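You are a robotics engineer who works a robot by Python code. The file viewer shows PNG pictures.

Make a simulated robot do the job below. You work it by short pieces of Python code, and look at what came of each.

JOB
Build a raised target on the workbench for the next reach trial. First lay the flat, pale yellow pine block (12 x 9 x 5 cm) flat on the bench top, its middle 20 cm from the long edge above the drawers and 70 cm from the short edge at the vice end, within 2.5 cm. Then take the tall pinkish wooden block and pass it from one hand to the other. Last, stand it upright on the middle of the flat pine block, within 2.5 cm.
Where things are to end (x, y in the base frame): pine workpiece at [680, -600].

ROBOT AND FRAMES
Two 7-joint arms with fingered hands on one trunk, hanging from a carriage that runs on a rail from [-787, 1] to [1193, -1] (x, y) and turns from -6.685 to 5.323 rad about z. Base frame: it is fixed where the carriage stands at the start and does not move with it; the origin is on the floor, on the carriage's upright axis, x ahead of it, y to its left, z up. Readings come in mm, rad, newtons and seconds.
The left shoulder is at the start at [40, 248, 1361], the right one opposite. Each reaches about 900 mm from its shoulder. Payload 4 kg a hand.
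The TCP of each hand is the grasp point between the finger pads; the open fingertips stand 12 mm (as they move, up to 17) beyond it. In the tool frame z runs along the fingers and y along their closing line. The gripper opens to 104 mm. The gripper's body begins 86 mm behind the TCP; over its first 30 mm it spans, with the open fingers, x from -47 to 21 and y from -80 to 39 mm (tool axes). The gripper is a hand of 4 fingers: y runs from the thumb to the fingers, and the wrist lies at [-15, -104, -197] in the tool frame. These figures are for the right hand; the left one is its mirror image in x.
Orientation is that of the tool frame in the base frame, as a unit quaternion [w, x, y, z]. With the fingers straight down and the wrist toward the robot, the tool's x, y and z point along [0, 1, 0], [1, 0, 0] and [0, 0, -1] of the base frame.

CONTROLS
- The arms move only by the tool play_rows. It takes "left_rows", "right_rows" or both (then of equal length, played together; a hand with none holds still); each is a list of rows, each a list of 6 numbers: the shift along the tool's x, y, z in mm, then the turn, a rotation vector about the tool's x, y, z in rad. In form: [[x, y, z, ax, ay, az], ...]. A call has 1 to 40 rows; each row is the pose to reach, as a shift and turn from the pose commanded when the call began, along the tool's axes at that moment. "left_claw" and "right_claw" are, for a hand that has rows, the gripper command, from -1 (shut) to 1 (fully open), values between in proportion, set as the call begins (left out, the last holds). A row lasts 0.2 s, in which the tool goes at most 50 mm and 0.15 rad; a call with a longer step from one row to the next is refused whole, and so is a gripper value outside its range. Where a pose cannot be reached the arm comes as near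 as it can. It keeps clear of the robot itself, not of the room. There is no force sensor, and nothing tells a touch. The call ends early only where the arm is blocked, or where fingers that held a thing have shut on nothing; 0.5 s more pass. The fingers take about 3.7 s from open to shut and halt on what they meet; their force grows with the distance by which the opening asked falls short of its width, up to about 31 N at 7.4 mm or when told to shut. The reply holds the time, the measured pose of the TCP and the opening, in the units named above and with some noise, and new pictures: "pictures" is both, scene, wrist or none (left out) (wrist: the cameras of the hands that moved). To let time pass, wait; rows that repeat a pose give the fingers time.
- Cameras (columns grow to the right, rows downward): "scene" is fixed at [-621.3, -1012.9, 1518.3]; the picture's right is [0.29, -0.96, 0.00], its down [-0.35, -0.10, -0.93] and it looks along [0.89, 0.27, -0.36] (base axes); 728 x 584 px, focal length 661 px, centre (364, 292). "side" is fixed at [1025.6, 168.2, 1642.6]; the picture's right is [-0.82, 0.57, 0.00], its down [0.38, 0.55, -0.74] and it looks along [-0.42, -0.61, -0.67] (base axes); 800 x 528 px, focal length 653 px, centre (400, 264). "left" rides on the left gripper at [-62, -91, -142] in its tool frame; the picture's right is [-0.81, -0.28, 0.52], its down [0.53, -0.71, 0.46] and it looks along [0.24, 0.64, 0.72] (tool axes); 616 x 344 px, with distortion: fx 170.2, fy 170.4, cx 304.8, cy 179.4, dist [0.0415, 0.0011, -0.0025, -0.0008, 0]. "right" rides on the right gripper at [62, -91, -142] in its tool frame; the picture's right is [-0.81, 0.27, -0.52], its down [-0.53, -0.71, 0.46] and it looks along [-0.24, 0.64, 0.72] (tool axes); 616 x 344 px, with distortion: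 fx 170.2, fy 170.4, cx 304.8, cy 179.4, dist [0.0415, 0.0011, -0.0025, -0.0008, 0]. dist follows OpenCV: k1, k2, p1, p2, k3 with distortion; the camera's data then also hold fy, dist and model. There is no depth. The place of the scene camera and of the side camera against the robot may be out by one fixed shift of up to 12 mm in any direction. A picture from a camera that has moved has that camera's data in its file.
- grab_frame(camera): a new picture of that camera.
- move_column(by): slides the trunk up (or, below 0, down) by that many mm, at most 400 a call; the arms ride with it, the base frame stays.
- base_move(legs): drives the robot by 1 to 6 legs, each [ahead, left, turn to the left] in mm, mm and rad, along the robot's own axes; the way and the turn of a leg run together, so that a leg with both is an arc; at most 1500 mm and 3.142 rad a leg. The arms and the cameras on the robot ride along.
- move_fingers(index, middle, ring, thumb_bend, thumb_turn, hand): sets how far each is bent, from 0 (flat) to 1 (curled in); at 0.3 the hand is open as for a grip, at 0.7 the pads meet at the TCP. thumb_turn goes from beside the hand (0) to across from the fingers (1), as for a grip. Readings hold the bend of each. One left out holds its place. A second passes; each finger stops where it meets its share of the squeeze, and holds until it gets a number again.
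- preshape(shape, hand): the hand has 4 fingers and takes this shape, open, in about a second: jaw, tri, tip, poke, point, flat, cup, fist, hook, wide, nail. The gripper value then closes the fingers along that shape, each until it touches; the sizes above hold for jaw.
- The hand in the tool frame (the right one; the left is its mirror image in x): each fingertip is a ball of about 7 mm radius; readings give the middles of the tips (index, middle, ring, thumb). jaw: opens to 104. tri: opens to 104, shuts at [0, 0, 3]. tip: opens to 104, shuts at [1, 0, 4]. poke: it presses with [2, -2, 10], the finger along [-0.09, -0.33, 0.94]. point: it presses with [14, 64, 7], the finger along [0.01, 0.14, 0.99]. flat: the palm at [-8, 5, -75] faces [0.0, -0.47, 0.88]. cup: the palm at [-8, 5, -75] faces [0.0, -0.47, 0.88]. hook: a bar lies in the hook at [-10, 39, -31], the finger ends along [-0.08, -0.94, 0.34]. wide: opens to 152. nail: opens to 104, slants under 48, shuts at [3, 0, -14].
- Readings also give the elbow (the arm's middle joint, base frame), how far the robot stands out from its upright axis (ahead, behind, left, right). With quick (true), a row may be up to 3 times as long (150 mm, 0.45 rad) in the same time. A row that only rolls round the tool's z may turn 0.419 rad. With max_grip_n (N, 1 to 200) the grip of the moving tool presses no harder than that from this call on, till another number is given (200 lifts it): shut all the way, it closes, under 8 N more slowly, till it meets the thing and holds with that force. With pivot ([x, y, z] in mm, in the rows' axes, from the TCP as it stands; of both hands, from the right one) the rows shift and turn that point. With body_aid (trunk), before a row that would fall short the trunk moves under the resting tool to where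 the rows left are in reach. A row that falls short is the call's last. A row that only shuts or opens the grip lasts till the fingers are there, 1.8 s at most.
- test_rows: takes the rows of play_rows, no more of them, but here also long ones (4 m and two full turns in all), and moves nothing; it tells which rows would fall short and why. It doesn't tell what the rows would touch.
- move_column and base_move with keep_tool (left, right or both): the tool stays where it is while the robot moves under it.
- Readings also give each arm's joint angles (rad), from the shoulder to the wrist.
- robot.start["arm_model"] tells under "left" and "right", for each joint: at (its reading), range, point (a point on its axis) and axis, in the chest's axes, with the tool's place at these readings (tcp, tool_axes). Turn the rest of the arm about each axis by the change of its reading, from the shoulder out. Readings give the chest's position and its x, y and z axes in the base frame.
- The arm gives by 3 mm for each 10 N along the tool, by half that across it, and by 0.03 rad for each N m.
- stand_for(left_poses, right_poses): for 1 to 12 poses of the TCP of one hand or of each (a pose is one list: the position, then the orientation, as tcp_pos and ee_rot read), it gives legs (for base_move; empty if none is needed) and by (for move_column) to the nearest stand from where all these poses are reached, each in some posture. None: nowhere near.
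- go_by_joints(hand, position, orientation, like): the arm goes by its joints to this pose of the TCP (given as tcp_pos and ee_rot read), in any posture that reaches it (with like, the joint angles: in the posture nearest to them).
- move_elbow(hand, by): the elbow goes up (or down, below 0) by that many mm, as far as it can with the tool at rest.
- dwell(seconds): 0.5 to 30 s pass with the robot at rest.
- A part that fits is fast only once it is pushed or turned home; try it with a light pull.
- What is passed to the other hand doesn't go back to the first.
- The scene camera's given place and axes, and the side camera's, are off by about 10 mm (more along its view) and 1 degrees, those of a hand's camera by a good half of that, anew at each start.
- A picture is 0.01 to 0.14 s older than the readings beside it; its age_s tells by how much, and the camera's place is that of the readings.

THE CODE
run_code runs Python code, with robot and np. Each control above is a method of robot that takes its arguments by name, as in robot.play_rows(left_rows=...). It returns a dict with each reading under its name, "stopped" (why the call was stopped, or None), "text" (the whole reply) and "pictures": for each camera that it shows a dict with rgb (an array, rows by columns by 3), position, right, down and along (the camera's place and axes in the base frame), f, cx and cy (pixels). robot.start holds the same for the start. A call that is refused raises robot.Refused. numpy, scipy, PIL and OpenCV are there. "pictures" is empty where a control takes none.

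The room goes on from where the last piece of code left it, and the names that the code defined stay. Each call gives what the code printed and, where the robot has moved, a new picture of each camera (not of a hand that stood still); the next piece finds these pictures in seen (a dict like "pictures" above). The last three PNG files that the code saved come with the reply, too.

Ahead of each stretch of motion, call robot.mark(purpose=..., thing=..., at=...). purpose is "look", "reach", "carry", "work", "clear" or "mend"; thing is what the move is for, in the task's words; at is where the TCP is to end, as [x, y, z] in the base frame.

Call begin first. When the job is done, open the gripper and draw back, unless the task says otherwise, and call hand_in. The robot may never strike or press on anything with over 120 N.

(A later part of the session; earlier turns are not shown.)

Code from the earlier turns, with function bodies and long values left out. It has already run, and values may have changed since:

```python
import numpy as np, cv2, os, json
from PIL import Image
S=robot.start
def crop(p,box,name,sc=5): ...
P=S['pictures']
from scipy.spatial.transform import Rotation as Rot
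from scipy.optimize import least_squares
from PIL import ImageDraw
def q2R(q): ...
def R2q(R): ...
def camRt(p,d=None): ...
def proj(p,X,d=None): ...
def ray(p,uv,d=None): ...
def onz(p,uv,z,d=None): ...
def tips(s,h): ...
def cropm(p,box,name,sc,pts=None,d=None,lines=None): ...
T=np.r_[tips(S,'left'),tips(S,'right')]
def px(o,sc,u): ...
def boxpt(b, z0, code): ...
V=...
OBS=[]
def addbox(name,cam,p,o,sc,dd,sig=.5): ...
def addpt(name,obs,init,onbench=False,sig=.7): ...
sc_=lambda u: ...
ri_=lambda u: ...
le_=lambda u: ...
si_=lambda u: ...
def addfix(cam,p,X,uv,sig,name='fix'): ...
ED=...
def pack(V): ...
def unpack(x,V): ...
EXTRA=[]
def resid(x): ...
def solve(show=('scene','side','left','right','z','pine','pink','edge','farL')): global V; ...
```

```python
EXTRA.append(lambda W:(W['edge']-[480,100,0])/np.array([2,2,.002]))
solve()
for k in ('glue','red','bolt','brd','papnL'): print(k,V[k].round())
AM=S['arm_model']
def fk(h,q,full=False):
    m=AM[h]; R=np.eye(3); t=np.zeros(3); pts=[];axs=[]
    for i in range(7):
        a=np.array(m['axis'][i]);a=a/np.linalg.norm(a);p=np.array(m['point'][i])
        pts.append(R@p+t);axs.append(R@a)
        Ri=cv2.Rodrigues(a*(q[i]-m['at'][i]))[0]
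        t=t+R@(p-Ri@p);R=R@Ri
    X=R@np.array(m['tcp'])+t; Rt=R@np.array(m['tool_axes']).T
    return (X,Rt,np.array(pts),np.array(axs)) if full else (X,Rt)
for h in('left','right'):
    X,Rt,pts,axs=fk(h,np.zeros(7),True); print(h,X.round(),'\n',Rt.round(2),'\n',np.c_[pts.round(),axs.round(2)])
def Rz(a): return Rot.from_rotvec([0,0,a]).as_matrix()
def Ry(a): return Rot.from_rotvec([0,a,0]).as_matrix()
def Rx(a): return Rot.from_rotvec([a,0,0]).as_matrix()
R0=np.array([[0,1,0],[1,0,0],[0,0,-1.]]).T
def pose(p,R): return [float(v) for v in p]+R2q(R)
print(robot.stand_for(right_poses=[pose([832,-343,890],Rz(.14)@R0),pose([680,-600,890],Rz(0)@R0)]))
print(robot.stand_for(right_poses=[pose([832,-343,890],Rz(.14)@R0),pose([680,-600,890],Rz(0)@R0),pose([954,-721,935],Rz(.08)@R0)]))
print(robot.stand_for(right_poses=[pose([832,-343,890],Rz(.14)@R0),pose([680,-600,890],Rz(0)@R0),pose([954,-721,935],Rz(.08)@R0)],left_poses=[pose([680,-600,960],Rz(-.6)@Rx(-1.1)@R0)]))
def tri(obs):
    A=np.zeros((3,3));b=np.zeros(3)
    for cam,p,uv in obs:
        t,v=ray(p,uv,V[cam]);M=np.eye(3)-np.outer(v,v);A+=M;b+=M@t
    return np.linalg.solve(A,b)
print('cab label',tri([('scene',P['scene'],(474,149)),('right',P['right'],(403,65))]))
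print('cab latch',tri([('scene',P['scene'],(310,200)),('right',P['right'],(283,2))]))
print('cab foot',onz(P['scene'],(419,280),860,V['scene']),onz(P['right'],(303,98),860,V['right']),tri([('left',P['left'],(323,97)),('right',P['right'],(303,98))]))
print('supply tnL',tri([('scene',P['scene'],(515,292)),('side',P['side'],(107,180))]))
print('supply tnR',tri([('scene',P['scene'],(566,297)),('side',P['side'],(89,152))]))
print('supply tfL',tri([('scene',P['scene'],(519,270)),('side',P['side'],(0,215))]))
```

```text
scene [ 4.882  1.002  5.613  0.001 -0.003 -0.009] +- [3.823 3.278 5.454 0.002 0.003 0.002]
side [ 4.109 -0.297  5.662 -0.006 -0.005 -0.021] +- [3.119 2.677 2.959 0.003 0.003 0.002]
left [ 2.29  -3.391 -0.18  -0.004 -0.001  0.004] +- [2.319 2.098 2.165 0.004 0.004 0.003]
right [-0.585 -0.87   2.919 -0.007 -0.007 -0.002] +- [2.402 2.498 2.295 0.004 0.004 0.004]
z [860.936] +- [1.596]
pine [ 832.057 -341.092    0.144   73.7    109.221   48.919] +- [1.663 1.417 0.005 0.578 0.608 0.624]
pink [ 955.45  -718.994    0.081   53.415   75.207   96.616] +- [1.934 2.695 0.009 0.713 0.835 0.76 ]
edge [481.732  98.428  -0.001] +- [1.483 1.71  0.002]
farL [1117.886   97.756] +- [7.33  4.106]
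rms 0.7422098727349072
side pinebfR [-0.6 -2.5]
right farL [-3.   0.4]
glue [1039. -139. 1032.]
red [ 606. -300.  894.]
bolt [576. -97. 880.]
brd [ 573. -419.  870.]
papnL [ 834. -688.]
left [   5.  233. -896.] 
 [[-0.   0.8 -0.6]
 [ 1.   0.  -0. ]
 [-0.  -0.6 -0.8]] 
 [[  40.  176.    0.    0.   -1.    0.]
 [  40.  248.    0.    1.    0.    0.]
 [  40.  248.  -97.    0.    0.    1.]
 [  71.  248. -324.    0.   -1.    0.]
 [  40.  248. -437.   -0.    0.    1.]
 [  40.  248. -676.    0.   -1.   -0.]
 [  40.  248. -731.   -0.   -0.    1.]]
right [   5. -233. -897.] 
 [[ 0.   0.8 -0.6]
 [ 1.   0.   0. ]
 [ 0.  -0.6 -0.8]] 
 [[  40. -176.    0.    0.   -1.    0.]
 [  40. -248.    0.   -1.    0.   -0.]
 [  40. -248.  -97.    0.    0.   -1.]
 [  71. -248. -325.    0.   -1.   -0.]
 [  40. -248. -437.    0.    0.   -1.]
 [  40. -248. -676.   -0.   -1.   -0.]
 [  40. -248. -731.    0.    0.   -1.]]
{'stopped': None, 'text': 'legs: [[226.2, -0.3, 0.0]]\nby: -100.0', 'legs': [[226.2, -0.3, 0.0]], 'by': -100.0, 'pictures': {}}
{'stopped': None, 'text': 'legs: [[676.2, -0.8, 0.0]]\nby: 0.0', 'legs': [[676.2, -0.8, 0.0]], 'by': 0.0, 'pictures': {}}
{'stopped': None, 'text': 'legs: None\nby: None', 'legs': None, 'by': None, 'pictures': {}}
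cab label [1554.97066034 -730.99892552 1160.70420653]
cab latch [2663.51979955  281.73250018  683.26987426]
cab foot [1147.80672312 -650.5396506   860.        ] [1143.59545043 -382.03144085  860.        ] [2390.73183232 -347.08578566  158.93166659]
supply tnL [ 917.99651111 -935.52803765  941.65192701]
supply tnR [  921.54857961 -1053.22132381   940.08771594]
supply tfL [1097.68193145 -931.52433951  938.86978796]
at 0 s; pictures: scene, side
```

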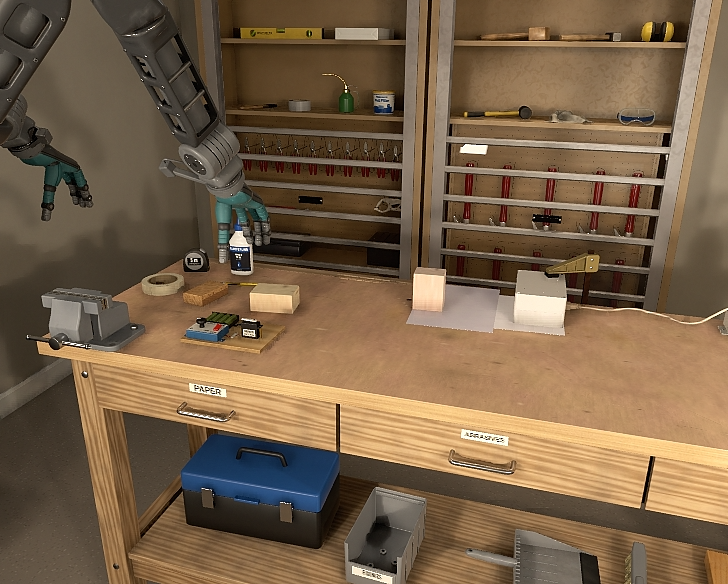

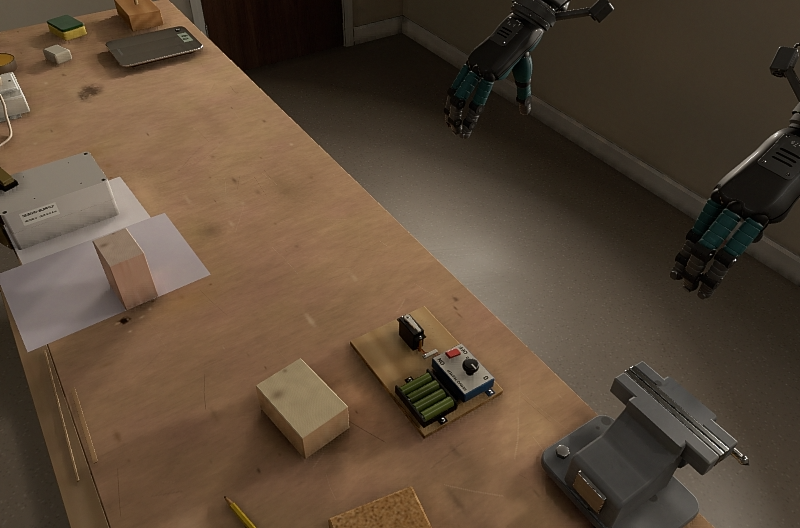

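```python
from scipy.spatial.transform import Slerp
def rv(R): return cv2.Rodrigues(R)[0].ravel()
def ik(h,q,X,R,it=30,ns=0.0):
    q=np.array(q,float); rg=np.array(AM[h]['range']); mid=rg.mean(1); half=(rg[:,1]-rg[:,0])/2
    for k in range(it):
        x,r,pts,axs=fk(h,q,True)
        e=np.r_[(X-x)/300,Rot.from_matrix(R@r.T).as_rotvec()]
        if np.abs(e).max()<1e-3 and k>1: break
        J=np.r_[np.cross(axs,x-pts).T/300,axs.T]
        u=(q-mid)/half; w=np.diag(1/(1+5*u**8))
        Ji=w@J.T@np.linalg.inv(J@w@J.T+1e-3*np.eye(6))
        dq=Ji@e
        if k==0: dq+=(np.eye(7)-Ji@J)@(-ns*u**3)
        q=np.clip(q+dq*min(1,.3/max(1e-9,np.abs(dq).max())),rg[:,0],rg[:,1])
    return q,np.linalg.norm(e[:3])*300,np.linalg.norm(e[3:])
def toc(st,X,R): # stand = (x,heading,z)
    B=Rz(st[1]); return B.T@(np.array(X,float)-[st[0],0,st[2]]),B.T@R
def sim(h,q,st,X,R,name,ns=.15):
    x0,r0=fk(h,q); x1,r1=toc(st,X,R); sl=Slerp([0,1],Rot.from_matrix([r0,r1])); me=0
    for t in np.linspace(0,1,16)[1:]:
        q,e,a=ik(h,q,x0+(x1-x0)*t,sl(t).as_matrix(),ns=ns); me=max(me,e)
    el=Rz(st[1])@fk(h,q,True)[2][3]+[st[0],0,st[2]]
    print(f'  {h[0]} {name:9s}',q.round(2),'err %.0f'%me,'elbow',el.round(),'rel',x1.round())
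    return q
def G(yaw,tilt): return Rz(yaw)@Rx(-tilt)@R0   # tilt>0: wrist toward +s (left of closing direction)
d=np.radians
print(G(0,d(70))@[15,-104,-197])
for s1,s2,c in [((600,-.35,1361),(600,-1.35,1361),d(-90)),((600,-.35,1361),(450,-1.2,1361),d(0)),((600,-.35,1361),(600,-1.3,1361),d(0))]:
    print(s1,s2,c)
    q=S['right_joint angles']
    for n,X,R in [('prepine',[832,-335,980],G(.144,0)),('pine',[832,-335,885],G(.144,0)),('place',[680,-594,885],G(0,0)),('prepink',[955,-715,1020],G(.08,0)),('pink',[955,-715,938],G(.08,0)),('lift',[900,-660,1060],G(.08,0))]:
        q=sim('right',q,s1,X,R,n)
    H=np.array([s2[0],0,0])+Rz(s2[1])@[500,-70,1060]; hc=s2[1]+d(20)
    q=sim('right',q,s2,H+[0,0,38],G(hc,0),'hand')
    ql=sim('left',S['left_joint angles'],s2,H-100*G(hc,d(70))[:,2],G(hc,d(70)),'prehand')
    ql=sim('left',ql,s2,H,G(hc,d(70)),'hand')
    ql=sim('left',ql,s2,[680,-600,953],G(c,d(70)),'set')
```

```text
[-104.          190.24974844   53.28257892]
(600, -0.35, 1361) (600, -1.35, 1361) -1.5707963267948966
  r prepine   [-0.03  1.46 -0.67  2.47  0.44 -0.74  0.83] err 0 elbow [ 463. -556. 1306.] rel [ 333. -235. -381.]
  r pine      [-0.04  1.25 -0.83  2.24  0.23 -0.65  0.8 ] err 0 elbow [ 464. -535. 1238.] rel [ 333. -235. -476.]
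  r place     [-0.86  2.07 -0.62  1.85 -1.57 -0.62  3.  ] err 7 elbow [ 565. -565. 1433.] rel [ 279. -531. -476.]
  r prepink   [-1.15  2.57 -0.58  1.31 -1.71 -0.85  3.  ] err 119 elbow [ 723. -512. 1444.] rel [ 579. -550. -341.]
  r pink      [-1.15  2.57 -0.43  1.2  -1.71 -0.68  3.  ] err 126 elbow [ 726. -510. 1443.] rel [ 579. -550. -423.]
  r lift      [-0.86  2.57 -0.57  1.68 -1.7  -0.73  3.  ] err 69 elbow [ 690. -500. 1513.] rel [ 508. -517. -301.]
  r hand      [-1.09  2.57  0.87  2.09  0.97 -0.78  1.47] err 1 elbow [ 271. -384. 1475.] rel [ 500.  -70. -263.]
  l prehand   [ 0.11  0.69 -0.75  2.24 -0.14 -0.63  2.1 ] err 0 elbow [1049.    6. 1102.] rel [ 468.   18. -267.]
  l hand      [ 0.08  0.27 -0.72  1.98 -0.17 -0.61  1.79] err 0 elbow [ 928.  -18. 1046.] rel [ 500.  -70. -301.]
  l set       [ 1.14  0.34 -1.94  1.01  0.68  0.47  1.98] err 0 elbow [ 993. -242. 1219.] rel [ 603.  -53. -408.]
(600, -0.35, 1361) (450, -1.2, 1361) 0.0
  r prepine   [-0.03  1.46 -0.67  2.47  0.44 -0.74  0.83] err 0 elbow [ 463. -556. 1306.] rel [ 333. -235. -381.]
  r pine      [-0.04  1.25 -0.83  2.24  0.23 -0.65  0.8 ] err 0 elbow [ 464. -535. 1238.] rel [ 333. -235. -476.]
  r place     [-0.86  2.07 -0.62  1.85 -1.57 -0.62  3.  ] err 7 elbow [ 565. -565. 1433.] rel [ 279. -531. -476.]
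  r prepink   [-1.15  2.57 -0.58  1.31 -1.71 -0.85  3.  ] err 119 elbow [ 723. -512. 1444.] rel [ 579. -550. -341.]
  r pink      [-1.15  2.57 -0.43  1.2  -1.71 -0.68  3.  ] err 126 elbow [ 726. -510. 1443.] rel [ 579. -550. -423.]
  r lift      [-0.86  2.57 -0.57  1.68 -1.7  -0.73  3.  ] err 69 elbow [ 690. -500. 1513.] rel [ 508. -517. -301.]
  r hand      [-1.09  2.57  0.87  2.09  0.97 -0.78  1.47] err 1 elbow [ 182. -428. 1475.] rel [ 500.  -70. -263.]
  l prehand   [ 0.11  0.69 -0.75  2.24 -0.14 -0.63  2.1 ] err 0 elbow [ 893.   73. 1102.] rel [ 468.   18. -267.]
  l hand      [ 0.08  0.27 -0.72  1.98 -0.17 -0.61  1.79] err 0 elbow [ 777.   31. 1046.] rel [ 500.  -70. -301.]
  l set       [ 0.23 -0.23 -0.53  1.19 -1.35 -0.89  2.79] err 0 elbow [ 648.  -69. 1062.] rel [ 643.   -3. -408.]
(600, -0.35, 1361) (600, -1.3, 1361) 0.0
  r prepine   [-0.03  1.46 -0.67  2.47  0.44 -0.74  0.83] err 0 elbow [ 463. -556. 1306.] rel [ 333. -235. -381.]
  r pine      [-0.04  1.25 -0.83  2.24  0.23 -0.65  0.8 ] err 0 elbow [ 464. -535. 1238.] rel [ 333. -235. -476.]
  r place     [-0.86  2.07 -0.62  1.85 -1.57 -0.62  3.  ] err 7 elbow [ 565. -565. 1433.] rel [ 279. -531. -476.]
  r prepink   [-1.15  2.57 -0.58  1.31 -1.71 -0.85  3.  ] err 119 elbow [ 723. -512. 1444.] rel [ 579. -550. -341.]
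  r pink      [-1.15  2.57 -0.43  1.2  -1.71 -0.68  3.  ] err 126 elbow [ 726. -510. 1443.] rel [ 579. -550. -423.]
  r lift      [-0.86  2.57 -0.57  1.68 -1.7  -0.73  3.  ] err 69 elbow [ 690. -500. 1513.] rel [ 508. -517. -301.]
  r hand      [-1.09  2.57  0.87  2.09  0.97 -0.78  1.47] err 1 elbow [ 290. -400. 1475.] rel [ 500.  -70. -263.]
  l prehand   [ 0.11  0.69 -0.75  2.24 -0.14 -0.63  2.1 ] err 0 elbow [1048.   29. 1102.] rel [ 468.   18. -267.]
  l hand      [ 0.08  0.27 -0.72  1.98 -0.17 -0.61  1.79] err 0 elbow [ 928.   -2. 1046.] rel [ 500.  -70. -301.]
  l set       [ 0.33 -0.33 -0.78  0.97 -1.32 -1.22  2.97] err 0 elbow [ 759. -118. 1084.] rel [ 600.  -83. -408.]
at 0 s; pictures: none, as the robot has not moved
```

```python
def allik(h,X,R,psis=np.radians(np.arange(-20,130,10))):
    # analytic: swivel 0 = elbow down, + = outward
    sg=1 if h=='left' else -1
    X0,Rt0,pts,axs=fk(h,np.zeros(7),True)
    Sh=pts[1];E0=pts[3];W0=pts[5]; W=X+R@(Rt0.T@(W0-X0)); D=np.linalg.norm(W-Sh)
    qs=np.linspace(.19,2.51,300); Ws=E0+Rot.from_rotvec(np.outer(qs,axs[3])).apply(W0-E0); ds=np.linalg.norm(Ws-Sh,axis=1)
    if D>ds.max() or D<ds.min(): return []
    q4=np.interp(-D,-ds,qs); R4=Rot.from_rotvec(q4*axs[3]).as_matrix(); W1=E0+R4@(W0-E0)
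    def fr(a,b):
        a=a/np.linalg.norm(a);b=b-a*(a@b);b/=np.linalg.norm(b);return np.c_[a,b,np.cross(a,b)]
    F0=fr(W1-Sh,E0-Sh); F=fr(W-Sh,np.array([0,0,-1.])); out=[]; rg=np.array(AM[h]['range'])
    for ps in psis:
        Rs=F@Rx(sg*ps)@F0.T; a=Rot.from_matrix(Rs).as_euler('YXZ'); q1,q2,q3=-a[0],sg*a[1],sg*a[2]
        b=Rot.from_matrix((Rs@R4).T@R@Rt0.T).as_euler('ZYZ')
        wr=lambda v:(v+np.pi)%(2*np.pi)-np.pi
        for w in([sg*b[0],-b[1],sg*b[2]],[wr(sg*b[0]+np.pi),b[1],wr(sg*b[2]+np.pi)]):
            q=np.array([q1,q2,q3,q4]+w); m=np.minimum(q-rg[:,0],rg[:,1]-q).min()
            out.append((np.degrees(ps),m,q))
    return out
def show(h,st,X,R,n):
    print(n,toc(st,X,R)[0].round())
    for ps,m,q in allik(h,*toc(st,X,R),np.radians([0,25,50,75,100])):
        if m>0: print('    %4.0f m %.2f'%(ps,m),q.round(2))
for st in[(600,-.35,1361),(700,-.7,1361)]:
    print(st)
    for n,X,R in [('pine',[832,-335,885],G(.144,0)),('place',[680,-594,885],G(0,0)),('pink',[955,-715,938],G(.08,0)),('pink90',[955,-715,938],G(.08-np.pi/2,0))]: show('right',st,X,R,n)
def relrow(p0,Ra,p,Rb): return [float(v) for v in np.r_[Ra.T@(np.array(p)-p0),Rot.from_matrix(Ra.T@Rb).as_rotvec()]]
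def vtest(h,seq,s=S):
    p0=np.array(s[h+'_tcp_pos']);Ra=q2R(s[h+'_ee_rot']); B=np.array(s['chest axes']).T;c=np.array(s['chest position'])
    rows=[]
    for st,X,R in seq:
        x,r=toc(st,X,R); rows.append(relrow(p0,Ra,c+B@x,B@r))
    return robot.test_rows(**{h+'_rows':rows})
st=(600,-.35,1361)
print(vtest('right',[(st,X,R) for X,R in [([832,-335,980],G(.144,0)),([832,-335,885],G(.144,0)),([832,-335,950],G(.144,0)),([680,-594,950],G(0,0)),([680,-594,885],G(0,0)),([680,-594,980],G(0,0)),([955,-715,1020],G(.08,0)),([955,-715,938],G(.08,0)),([900,-660,1060],G(.08,0))]]))
```

```text
(600, -0.35, 1361)
pine [ 333. -235. -476.]
       0 m 0.28 [-0.52 -0.12  0.2   2.24  0.44 -1.22 -0.78]
       0 m 0.16 [-0.52 -0.12  0.2   2.24 -2.7   1.22  2.36]
      25 m 0.28 [-0.57  0.28  0.04  2.24  0.5  -1.05 -0.41]
      25 m 0.22 [-0.57  0.28  0.04  2.24 -2.64  1.05  2.74]
      50 m 0.28 [-0.55  0.69 -0.13  2.24  0.49 -0.87 -0.  ]
      75 m 0.28 [-0.37  1.08 -0.44  2.24  0.36 -0.71  0.49]
      75 m 0.08 [-0.37  1.08 -0.44  2.24 -2.78  0.71 -2.65]
     100 m 0.28 [ 0.59  1.33 -1.52  2.24  0.1  -0.62  1.09]
place [ 279. -531. -476.]
       0 m 0.30 [-0.02 -0.05  1.16  1.85  0.65 -1.71 -1.39]
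       0 m 0.30 [-0.02 -0.05  1.16  1.85 -2.49  1.71  1.75]
      25 m 0.54 [-0.33  0.13  0.92  1.85  0.94 -1.47 -1.15]
      25 m 0.54 [-0.33  0.13  0.92  1.85 -2.2   1.47  1.99]
      50 m 0.55 [-0.6   0.38  0.74  1.85  1.18 -1.18 -0.98]
      50 m 0.55 [-0.6   0.38  0.74  1.85 -1.96  1.18  2.16]
      75 m 0.29 [-0.86  0.66  0.62  1.85  1.4  -0.86 -0.88]
      75 m 0.29 [-0.86  0.66  0.62  1.85 -1.74  0.86  2.27]
pink [ 579. -550. -423.]
       0 m 0.61 [ 0.54  0.39  0.56  1.03  0.58 -1.4  -1.12]
       0 m 0.30 [ 0.54  0.39  0.56  1.03 -2.57  1.4   2.02]
      25 m 0.75 [ 0.45  0.6   0.23  1.03  0.92 -1.26 -0.96]
      25 m 0.64 [ 0.45  0.6   0.23  1.03 -2.22  1.26  2.18]
      50 m 0.93 [ 0.43  0.82 -0.13  1.03  1.27 -1.07 -0.86]
      50 m 0.72 [ 0.43  0.82 -0.13  1.03 -1.87  1.07  2.28]
      75 m 1.00 [ 0.57  1.03 -0.62  1.03  1.64 -0.87 -0.83]
      75 m 0.69 [ 0.57  1.03 -0.62  1.03 -1.5   0.87  2.31]
     100 m 0.78 [ 0.97  1.15 -1.35  1.03  2.08 -0.67 -0.92]
     100 m 0.78 [ 0.97  1.15 -1.35  1.03 -1.06  0.67  2.22]
pink90 [ 579. -550. -423.]
       0 m 0.59 [ 0.44  0.19  0.37  1.32 -0.43 -1.31  0.73]
       0 m 0.15 [ 0.44  0.19  0.37  1.32  2.72  1.31 -2.41]
      25 m 0.63 [ 0.38  0.46  0.05  1.32 -0.13 -1.38  0.99]
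      50 m 0.64 [ 0.42  0.73 -0.31  1.32  0.17 -1.37  1.25]
      75 m 0.72 [ 0.65  0.96 -0.82  1.32  0.47 -1.29  1.5 ]
      75 m 0.19 [ 0.65  0.96 -0.82  1.32 -2.67  1.29 -1.65]
     100 m 0.86 [ 1.14  1.07 -1.57  1.32  0.75 -1.14  1.72]
     100 m 0.47 [ 1.14  1.07 -1.57  1.32 -2.4   1.14 -1.42]
(700, -0.7, 1361)
pine [ 317. -171. -476.]
       0 m 0.29 [-0.52 -0.02  0.04  2.23  0.51 -1.31 -0.93]
       0 m 0.23 [-0.52 -0.02  0.04  2.23 -2.63  1.31  2.21]
      25 m 0.29 [-0.5   0.38 -0.13  2.23  0.6  -1.1  -0.58]
      25 m 0.29 [-0.5   0.38 -0.13  2.23 -2.54  1.1   2.56]
      50 m 0.29 [-0.38  0.77 -0.36  2.23  0.62 -0.88 -0.22]
      50 m 0.08 [-0.38  0.77 -0.36  2.23 -2.52  0.88  2.92]
      75 m 0.29 [ 0.    1.11 -0.84  2.23  0.52 -0.68  0.23]
      75 m 0.09 [ 0.    1.11 -0.84  2.23 -2.62  0.68 -2.91]
     100 m 0.29 [ 1.01  1.19 -1.94  2.23  0.22 -0.53  0.86]
place [ 367. -467. -476.]
       0 m 0.27 [ 0.03  0.03  0.86  1.75  0.66 -1.73 -1.43]
       0 m 0.27 [ 0.03  0.03  0.86  1.75 -2.49  1.73  1.71]
      25 m 0.51 [-0.21  0.28  0.63  1.75  0.96 -1.5  -1.21]
      25 m 0.51 [-0.21  0.28  0.63  1.75 -2.18  1.5   1.93]
      50 m 0.75 [-0.4   0.58  0.44  1.75  1.23 -1.21 -1.06]
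      50 m 0.75 [-0.4   0.58  0.44  1.75 -1.91  1.21  2.08]
      75 m 0.58 [-0.57  0.91  0.29  1.75  1.49 -0.9  -0.98]
      75 m 0.58 [-0.57  0.91  0.29  1.75 -1.66  0.9   2.16]
     100 m 0.42 [-0.73  1.24  0.16  1.75  1.81 -0.58 -1.02]
     100 m 0.42 [-0.73  1.24  0.16  1.75 -1.33  0.58  2.12]
pink [ 656. -383. -423.]
       0 m 0.62 [ 0.7   0.25  0.29  0.9   0.59 -1.38 -1.19]
       0 m 0.32 [ 0.7   0.25  0.29  0.9  -2.55  1.38  1.95]
      25 m 0.75 [ 0.68  0.45 -0.1   0.9   0.96 -1.26 -1.06]
      25 m 0.68 [ 0.68  0.45 -0.1   0.9  -2.18  1.26  2.08]
      50 m 0.87 [ 0.75  0.63 -0.52  0.9   1.32 -1.09 -0.98]
      50 m 0.84 [ 0.75  0.63 -0.52  0.9  -1.82  1.09  2.16]
      75 m 0.87 [ 0.93  0.77 -1.03  0.9   1.72 -0.91 -0.97]
      75 m 0.83 [ 0.93  0.77 -1.03  0.9  -1.43  0.91  2.18]
     100 m 0.69 [ 1.21  0.82 -1.62  0.9   2.17 -0.74 -1.06]
     100 m 0.87 [ 1.21  0.82 -1.62  0.9  -0.97  0.74  2.09]
pink90 [ 656. -383. -423.]
       0 m 0.47 [ 0.51  0.06  0.12  1.27 -0.4  -1.26  0.68]
       0 m 0.12 [ 0.51  0.06  0.12  1.27  2.74  1.26 -2.46]
      25 m 0.68 [ 0.52  0.33 -0.23  1.27 -0.1  -1.33  0.93]
      50 m 0.69 [ 0.65  0.57 -0.64  1.27  0.19 -1.31  1.18]
      75 m 0.77 [ 0.91  0.74 -1.14  1.27  0.48 -1.23  1.43]
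      75 m 0.20 [ 0.91  0.74 -1.14  1.27 -2.66  1.23 -1.72]
     100 m 0.82 [ 1.27  0.78 -1.74  1.27  0.76 -1.09  1.65]
     100 m 0.48 [ 1.27  0.78 -1.74  1.27 -2.39  1.09 -1.5 ]
{'stopped': None, 'text': 'every row is in reach\nright fingertips at the last pose, as now bent (base frame): [[557.0, -488.0, 1057.0], [565.0, -503.0, 1056.0], [573.0, -519.0, 1060.0], [454.0, -542.0, 1058.0]]', 'every row is in reach': '', 'right fingertips at the last pose, as now bent (base frame)': [[557.0, -488.0, 1057.0], [565.0, -503.0, 1056.0], [573.0, -519.0, 1060.0], [454.0, -542.0, 1058.0]], 'pictures': {}}
at 0 s; pictures: scene, side
```

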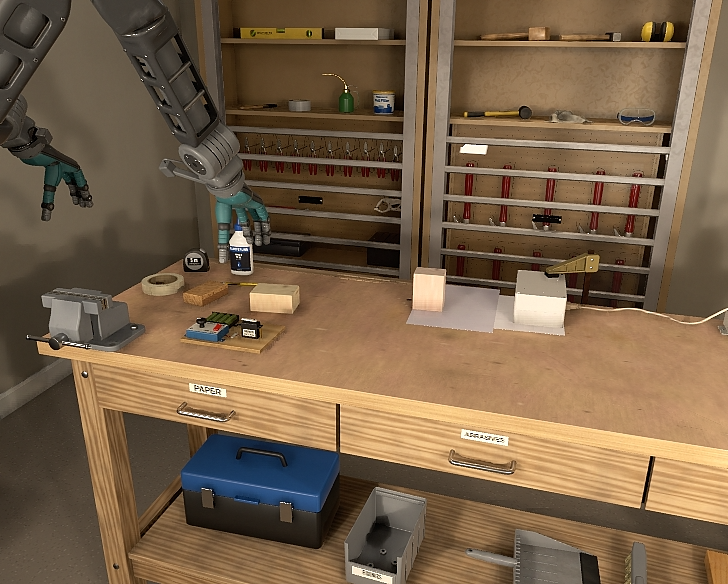

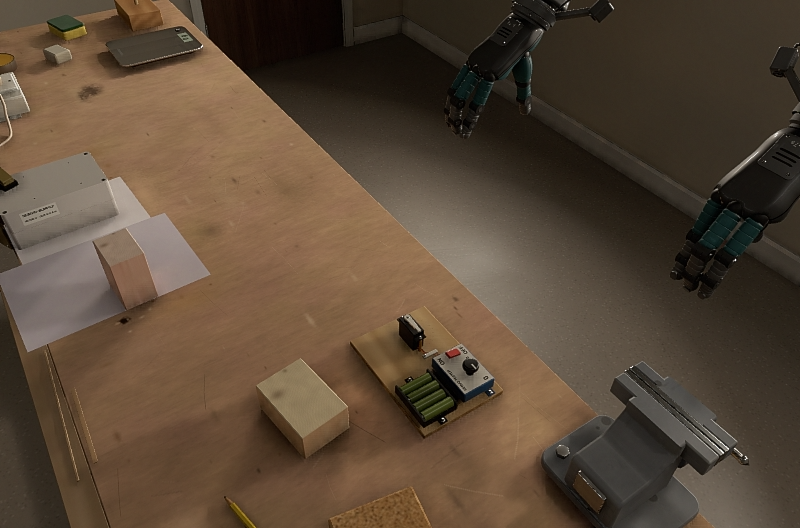

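```python
print('vice top',tri([('scene',P['scene'],px((20,250),5,(385,268))),('side',P['side'],(638,361))]))
for z in (1000,900,800,700,600):
    r=robot.stand_for(right_poses=[pose([1100,-450,z+60],R0),pose([300,-600,z],G(-1.6,0))]); print(z,r['text'].replace('\n',' '))
s1=(560,-.35,1361); s2=(560,-1.4,1361)
H=np.array([720,-560,1050.]); hc=d(-75)
seq=[(s1,X,R) for X,R in [([832,-335,980],G(.144,0)),([832,-335,885],G(.144,0)),([832,-335,950],G(.144,0)),([680,-594,950],G(0,0)),([680,-594,885],G(0,0)),([680,-594,980],G(0,0)),([955,-715,1020],G(.08,0)),([955,-715,938],G(.08,0)),([955,-715,1000],G(.08,0)),(H+[0,0,38],G(hc,0))]]
seq+=[((560,a,1361),H+[0,0,38],G(hc,0)) for a in(-.6,-.9,-1.15,-1.4)]+[(s2,H+[0,0,110],G(hc,0)),(s2,H+[-200,50,130],G(hc,0))]
print(vtest('right',seq)['text'])
GL=G(hc,d(70))
print(vtest('left',[((0,0,1361),[500,140,1200],G(hc+1.4,d(70))),(s2,H-110*GL[:,2],GL),(s2,H,GL),(s2,[690,-600,953],G(d(-90),d(70))),(s2,[800,-590,1020],G(d(-90),d(70)))])['text'])
show('left',s2,H,GL,'hand');show('left',s2,[690,-600,953],G(d(-90),d(70)),'set');show('right',s2,H+[0,0,38],G(hc,0),'hand');show('right',s1,H+[0,0,38],G(hc,0),'hand s1')
```

```text
vice top [ 462.61233968 -102.90368779  983.1568542 ]
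1000 legs: [[526.2, -0.6, 0.0]] by: 0.0
900 legs: [[526.2, -0.6, 0.0]] by: 0.0
800 legs: [[526.2, -0.6, 0.0]] by: -100.0
700 legs: [[526.2, -0.6, 0.0]] by: -200.0
600 legs: [[526.2, -0.6, 0.0]] by: -200.0
right hand would fall short: row 13, 14, 15, 16 (row 13: the arm would meet the other arm; short by 65.0 mm and 0.122 rad; the last pose is in reach with the trunk moved by -100.0 mm; with body_aid the robot looks for a place from which the rows are in reach)
right fingertips at the last pose, as now bent (base frame): [[552.0, -115.0, 1177.0], [555.0, -132.0, 1176.0], [556.0, -149.0, 1180.0], [436.0, -132.0, 1178.0]]
every row is in reach
left fingertips at the last pose, as now bent (base frame): [[679.0, 123.0, 1025.0], [680.0, 127.0, 1009.0], [683.0, 136.0, 994.0], [564.0, 145.0, 1020.0]]
hand [ 579.   62. -311.]
       0 m 0.40 [ 0.12 -0.   -0.01  1.71  1.   -0.95  0.35]
       0 m 0.21 [ 0.12 -0.   -0.01  1.71 -2.14  0.95 -2.79]
      25 m 0.74 [ 0.18  0.33 -0.3   1.71  1.16 -0.67  0.55]
      25 m 0.41 [ 0.18  0.33 -0.3   1.71 -1.98  0.67 -2.59]
      50 m 0.80 [ 0.35  0.64 -0.66  1.71  1.27 -0.37  0.77]
      50 m 0.63 [ 0.35  0.64 -0.66  1.71 -1.87  0.37 -2.37]
      75 m 0.80 [ 0.72  0.85 -1.18  1.71  0.9  -0.07  1.45]
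      75 m 0.62 [ 0.72  0.85 -1.18  1.71 -2.24  0.07 -1.69]
     100 m 0.65 [ 1.24  0.86 -1.85  1.71 -1.27 -0.25 -2.35]
     100 m 0.71 [ 1.24  0.86 -1.85  1.71  1.87  0.25  0.79]
set [ 613.   26. -408.]
       0 m 0.39 [ 0.41 -0.01 -0.03  1.05  1.31 -1.02 -0.18]
       0 m 0.04 [ 0.41 -0.01 -0.03  1.05 -1.83  1.02  2.97]
      25 m 0.61 [ 0.46  0.21 -0.41  1.05  1.69 -0.81 -0.16]
      25 m 0.02 [ 0.46  0.21 -0.41  1.05 -1.46  0.81  2.98]
      50 m 0.71 [ 0.59  0.39 -0.82  1.05  2.15 -0.62 -0.27]
      50 m 0.13 [ 0.59  0.39 -0.82  1.05 -0.99  0.62  2.88]
      75 m 0.06 [ 0.81  0.5  -1.29  1.05  2.8  -0.49 -0.58]
      75 m 0.44 [ 0.81  0.5  -1.29  1.05 -0.34  0.49  2.56]
     100 m 0.16 [ 1.07  0.51 -1.79  1.05 -2.7  -0.5  -1.03]
     100 m 0.77 [ 1.07  0.51 -1.79  1.05  0.44  0.5   2.11]
hand [ 579.   62. -273.]
       0 m 0.08 [ 0.54 -0.32 -0.49  1.54 -0.29 -1.58  0.4 ]
       0 m 0.01 [ 0.54 -0.32 -0.49  1.54  2.85  1.58 -2.74]
      25 m 0.33 [ 0.72 -0.07 -0.76  1.54  0.05 -1.61  0.69]
      50 m 0.46 [ 0.97  0.13 -1.07  1.54  0.37 -1.55  0.98]
      50 m 0.09 [ 0.97  0.13 -1.07  1.54 -2.77  1.55 -2.17]
      75 m 0.60 [ 1.27  0.23 -1.43  1.54  0.68 -1.4   1.23]
      75 m 0.40 [ 1.27  0.23 -1.43  1.54 -2.47  1.4  -1.91]
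     100 m 0.61 [ 1.6   0.21 -1.8   1.54  0.94 -1.19  1.44]
     100 m 0.61 [ 1.6   0.21 -1.8   1.54 -2.2   1.19 -1.7 ]
hand s1 [ 342. -471. -273.]
       0 m 0.05 [-0.02 -0.01  0.57  2.47 -0.24 -1.83  0.26]
      25 m 0.05 [-0.24  0.35  0.49  2.47  0.06 -1.87  0.67]
      50 m 0.05 [-0.47  0.73  0.51  2.47  0.34 -1.79  1.07]
      50 m 0.05 [-0.47  0.73  0.51  2.47 -2.8   1.79 -2.07]
      75 m 0.05 [-0.86  1.08  0.72  2.47  0.57 -1.61  1.43]
      75 m 0.05 [-0.86  1.08  0.72  2.47 -2.57  1.61 -1.71]
at 0 s; pictures: scene, side
```

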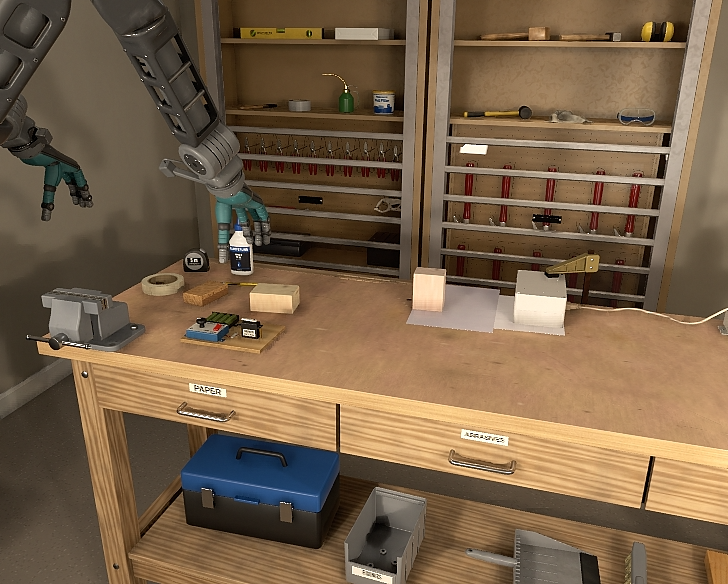

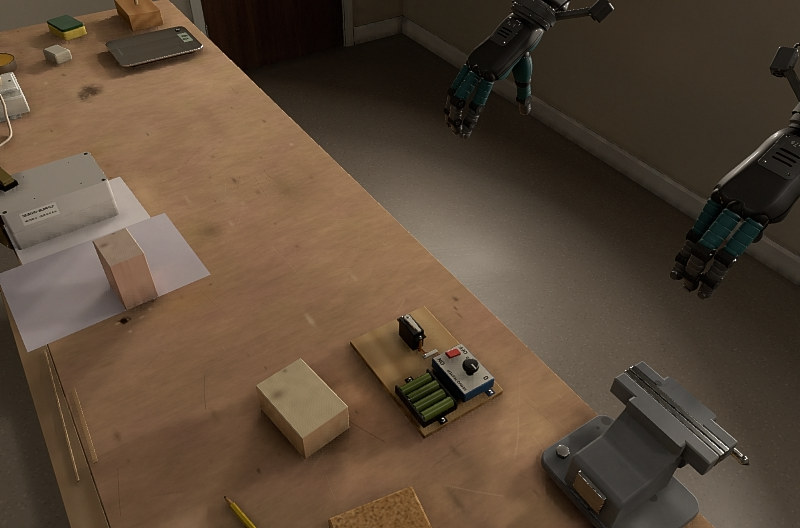

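```python
def rep(r):
    global cur
    cur=r
    print('stopped:',r['stopped'],'clock',r.get('clock'))
    for k in r:
        if k not in('stopped','text','pictures','clock','chest axes') and not k.endswith('shape'): print(' ',k,r[k])
robot.mark(purpose='reach',thing='flat pine block',at=[832,-335,885])
rep(robot.base_move(legs=[[300,53,-0.35]]))
```

```text
stopped: None clock 2.3
  left_tcp_pos [705.1, -226.6, 1186.2]
  left_ee_rot [0.0, 0.822, 0.569, 0.0]
  left_grip_width 103.9
  left_bend [0.3, 0.3, 0.3, 0.3, 0.97]
  left_fingertips [[-6.1, 57.6, 3.0], [10.9, 59.2, 4.7], [27.7, 59.8, 0.2], [0.2, -59.1, 2.2]]
  left_joint angles [1.059, 0.098, -1.089, 1.936, 0.456, -2.011, 1.248]
  left_elbow [704.4, 119.2, 1213.1]
  right_tcp_pos [547.9, -582.6, 1149.2]
  right_ee_rot [-0.001, 0.822, 0.57, 0.0]
  right_grip_width 103.8
  right_bend [0.3, 0.3, 0.3, 0.3, 0.97]
  right_fingertips [[5.7, 58.8, 2.5], [-11.0, 58.8, 3.1], [-27.7, 59.1, -0.4], [0.1, -59.4, 2.5]]
  right_joint angles [-0.141, 2.553, -0.543, 2.185, 1.131, 0.033, 1.234]
  right_elbow [243.2, -449.7, 1614.0]
  trunk travel left (down, up) [-483.0, 280.0]
  robot x, y, heading [301.8, 4.0, -0.36]
  stands out [530.0, 94.0, 328.0, 532.0]
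  chest position [305.7, -1.0, 1361.8]
at 2 s; pictures: scene, right, left, side
```

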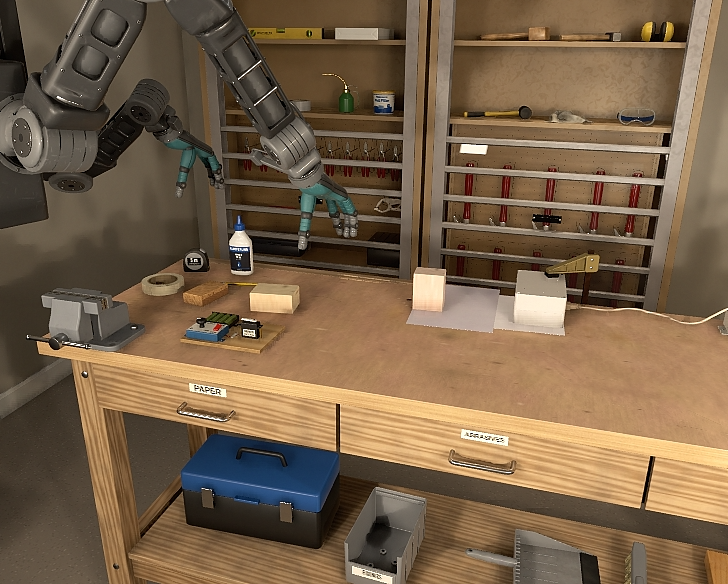

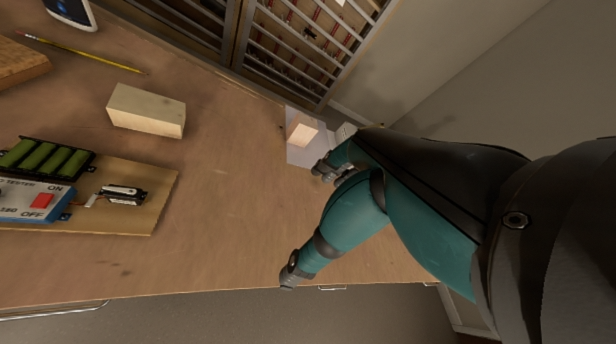

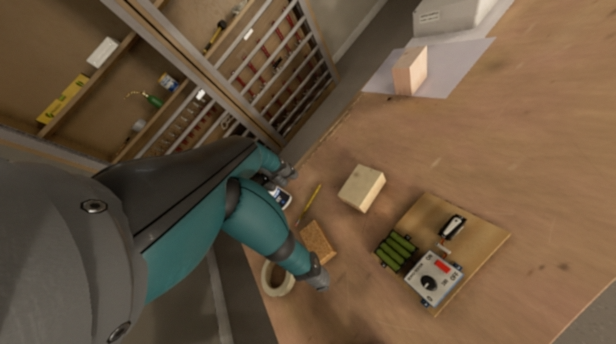

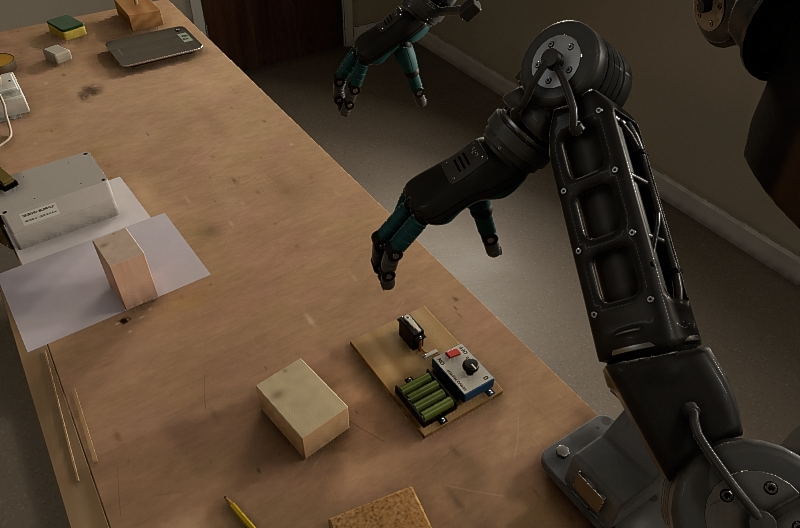

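```python
P1=dict(seen); S1=cur
t,v=ray(P1['scene'],(45,219),V['scene']); print('trunk bottom',t+v*(370-t[0])/v[0])
def edges(b,z0):
    C={a+b_+c:boxpt(b,z0,a+b_+c) for a in'tb' for b_ in'nf' for c in'LR'}
    return [(C[i],C[j]) for i in C for j in C if i<j and sum(x!=y for x,y in zip(i,j))==1]
def corners(b,z0): return np.array([boxpt(b,z0,a+b_+c) for a in'tb' for b_ in'nf' for c in'LR'])
z0=V['z'][0]; CC=np.r_[corners(V['pine'],z0),corners(V['pink'],z0)]
cropm(P1['right'],(95,70,335,180),'a.png',6,CC,V['right'])
cropm(P1['left'],(325,150,400,225),'b.png',10,CC,V['left'])
cropm(P1['left'],(375,30,455,110),'c.png',10,CC,V['left'])
```

```text
trunk bottom [ 370.          -89.91138389 1189.72364332]
at 2 s; pictures: a.png, b.png, c.png
```

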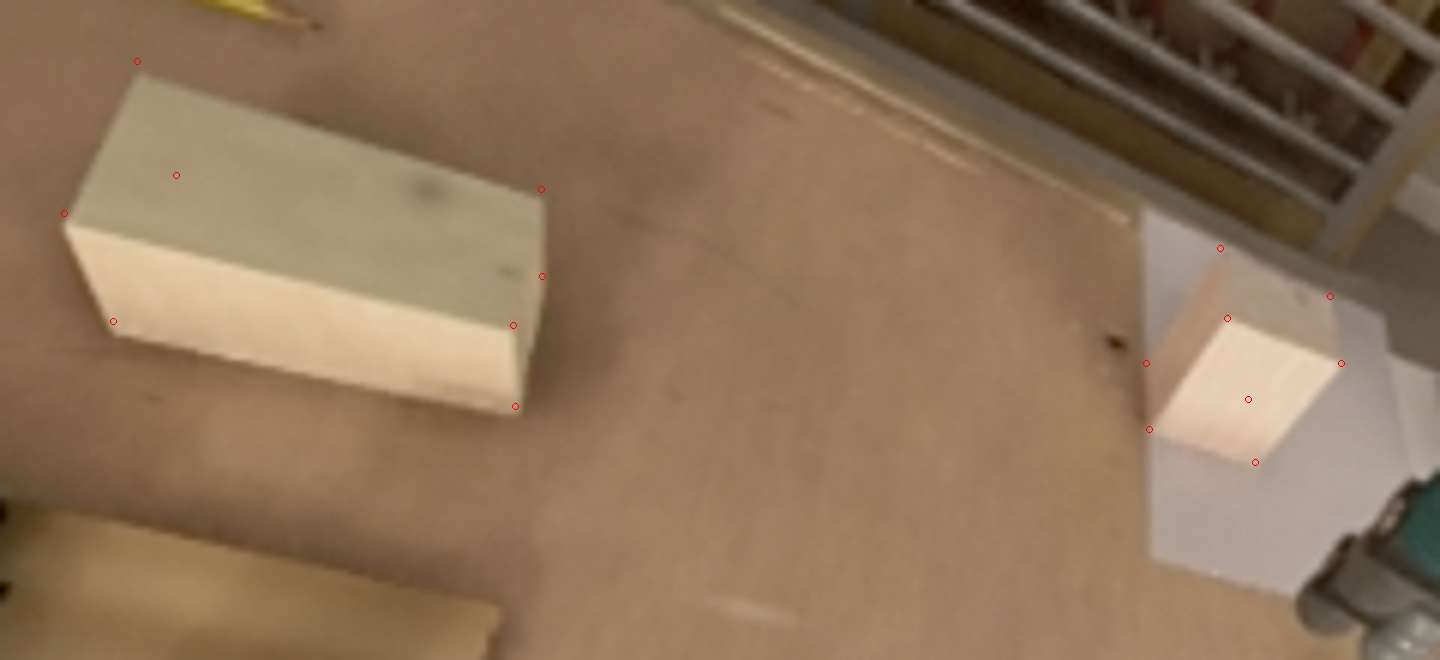

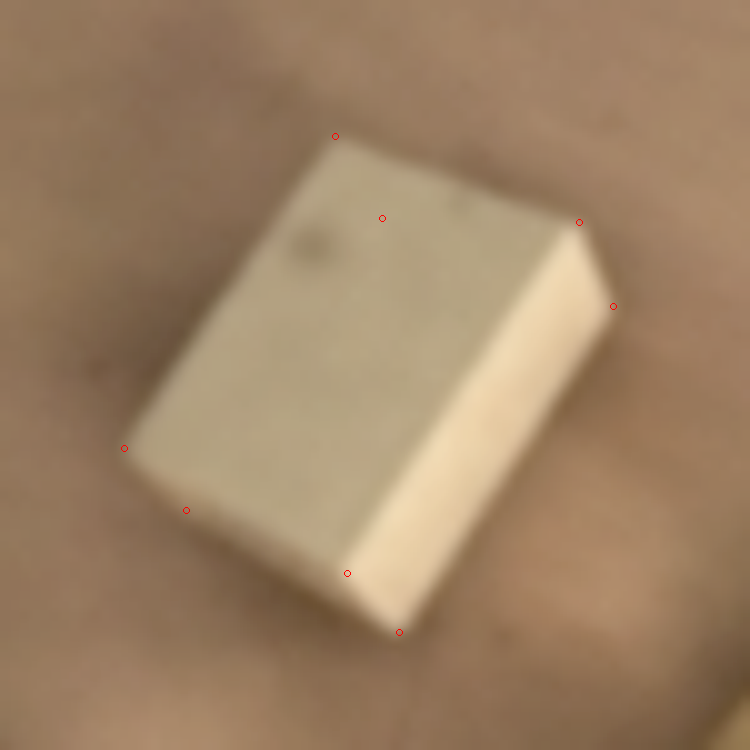

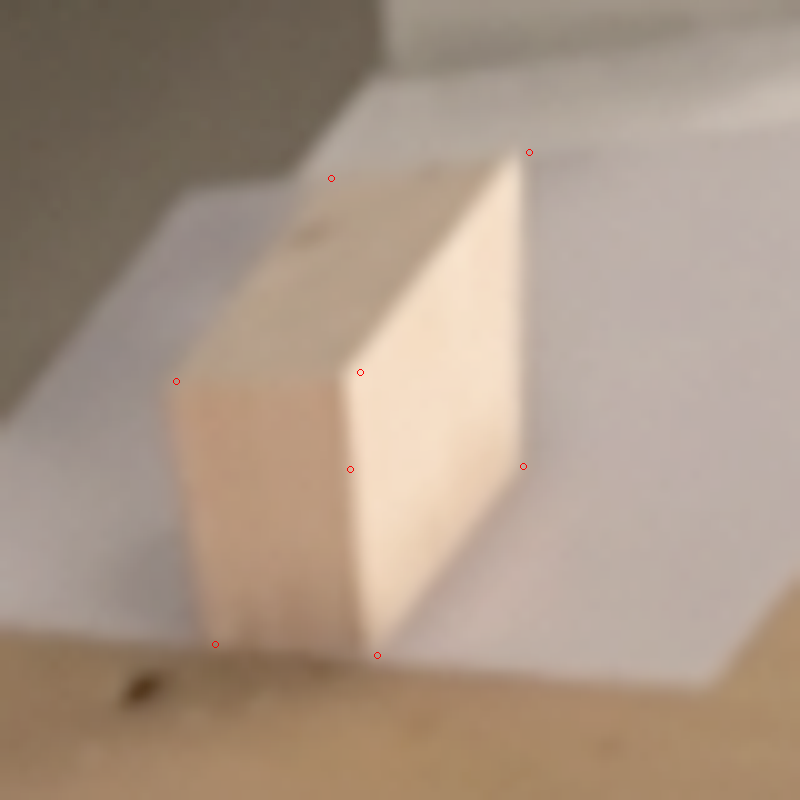

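```python
addbox('pine','right',P1['right'],(95,70),6,dict(tfL=(139,73),tfR=(545,198),tnR=(517,332),tnL=(64,224),bnL=(114,333),bnR=(521,414)))
addbox('pink','right',P1['right'],(95,70),6,dict(tnL=(1227,319),tnR=(1342,362),bnL=(1150,431),bnR=(1255,464),tfR=(1330,297)))
addbox('pine','left',P1['left'],(325,150),10,dict(tfR=(334,136),tnR=(579,222),tnL=(343,574),tfL=(121,451),bnL=(396,640),bnR=(616,309)))
addbox('pink','left',P1['left'],(375,30),10,dict(tnR=(522,150),tnL=(345,375),tfL=(166,386),bnL=(370,660),bfL=(207,648),bnR=(524,468)))
solve()
from scipy.special import comb
def bez(pts,u):
    pts=np.array(pts,float);n=len(pts)-1
    return sum(comb(n,i)*np.outer(u**i*(1-u)**(n-i),pts[i]) for i in range(n+1))
def prof(n,a=.3):
    t=np.linspace(0,1,2001); v=np.minimum(1,np.minimum(t,1-t)/a+.08); s=np.r_[0,np.cumsum((v[1:]+v[:-1])/2)]; s/=s[-1]
    return np.interp(np.arange(1,n+1)/n,t,s)
def now(h): return np.array(cur[h+'_tcp_pos']),q2R(cur[h+'_ee_rot'])
def path(h,ctrl,R,n,rspan=(0,1),verbose=False):
    p0,Ra=now(h); u=np.linspace(0,1,400); c=bez([p0]+list(ctrl),u); L=np.r_[0,np.cumsum(np.linalg.norm(np.diff(c,axis=0),axis=1))]
    sl=Slerp([0,1],Rot.from_matrix([Ra,R])); rows=[]
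    for s in prof(n):
        p=np.array([np.interp(s*L[-1],L,c[:,i]) for i in range(3)]); w=np.clip((s-rspan[0])/(rspan[1]-rspan[0]),0,1)
        rows.append(relrow(p0,Ra,p,sl(w).as_matrix()))
        if verbose: print(p.round(),round(w,2))
    a=np.r_[np.zeros((1,6)),rows]; dd=np.diff(a,axis=0)
    print(h,'len %.0f max step %.1f mm %.3f rad'%(L[-1],np.linalg.norm(dd[:,:3],axis=1).max(),np.linalg.norm(dd[:,3:],axis=1).max()))
    return rows
b=V['pine']; Rp=G(b[2],0); gp=np.r_[b[:2],886]+6*Rp[:,0]
rr=path('right',[gp+[-20,-20,210],gp+[0,0,75]],Rp,14,(0,.8))
B=np.array(cur['chest axes']).T; hd=cur['robot x, y, heading'][2]
stby=np.r_[cur['chest position'][:2],0]+Rz(hd)@[510,200,1190]
lr=path('left',[stby],G(hd+d(10),d(70)),14)
print(gp,stby)
print(robot.test_rows(left_rows=lr,right_rows=rr)['text'])
```

```text
scene [ 4.139  0.606  5.658  0.    -0.002 -0.008] +- [3.658 3.217 3.154 0.002 0.003 0.001]
side [ 4.091 -0.981  5.426 -0.007 -0.005 -0.022] +- [2.879 2.525 2.557 0.003 0.003 0.002]
left [ 5.165 -2.779  0.31  -0.001 -0.005  0.005] +- [2.053 1.762 1.835 0.003 0.003 0.002]
right [-0.888 -3.599  2.37  -0.012 -0.008  0.002] +- [2.151 2.309 1.374 0.003 0.004 0.003]
z [860.443] +- [1.204]
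pine [ 831.981 -341.35     0.142   73.778  109.726   48.916] +- [1.477 0.881 0.004 0.493 0.443 0.543]
pink [ 955.833 -718.841    0.078   53.444   75.699   96.73 ] +- [1.546 1.456 0.007 0.621 0.654 0.576]
edge [481.942  98.891  -0.001] +- [1.482 1.558 0.002]
farL [1119.996   97.235] +- [7.391 3.907]
rms 0.7723786097050281
side pinebfR [-0.6 -2.9]
scene farL [ 2.5 -1.6]
right farL [-3.2  0.3]
right len 442 max step 42.3 mm 0.060 rad
left len 276 max step 26.5 mm 0.118 rad
[ 831.13207974 -335.41063865  886.        ] [ 853.46222673    6.51950577 1190.        ]
right hand would fall short: row 11, 12, 13, 14 (row 11: joint 1, 2 at its end (1 is at the shoulder); short by 25.0 mm and 0.0 rad; another posture of the arm reaches the last pose; with body_aid the robot looks for a place from which the rows are in reach)
left fingertips at the last pose, as now bent (base frame): [[909.0, -9.0, 1195.0], [911.0, -4.0, 1179.0], [914.0, 5.0, 1164.0], [795.0, 16.0, 1190.0]]
right fingertips at the last pose, as now bent (base frame): [[889.0, -322.0, 958.0], [892.0, -339.0, 957.0], [894.0, -355.0, 961.0], [774.0, -344.0, 959.0]]
at 2 s; pictures: scene, side
```

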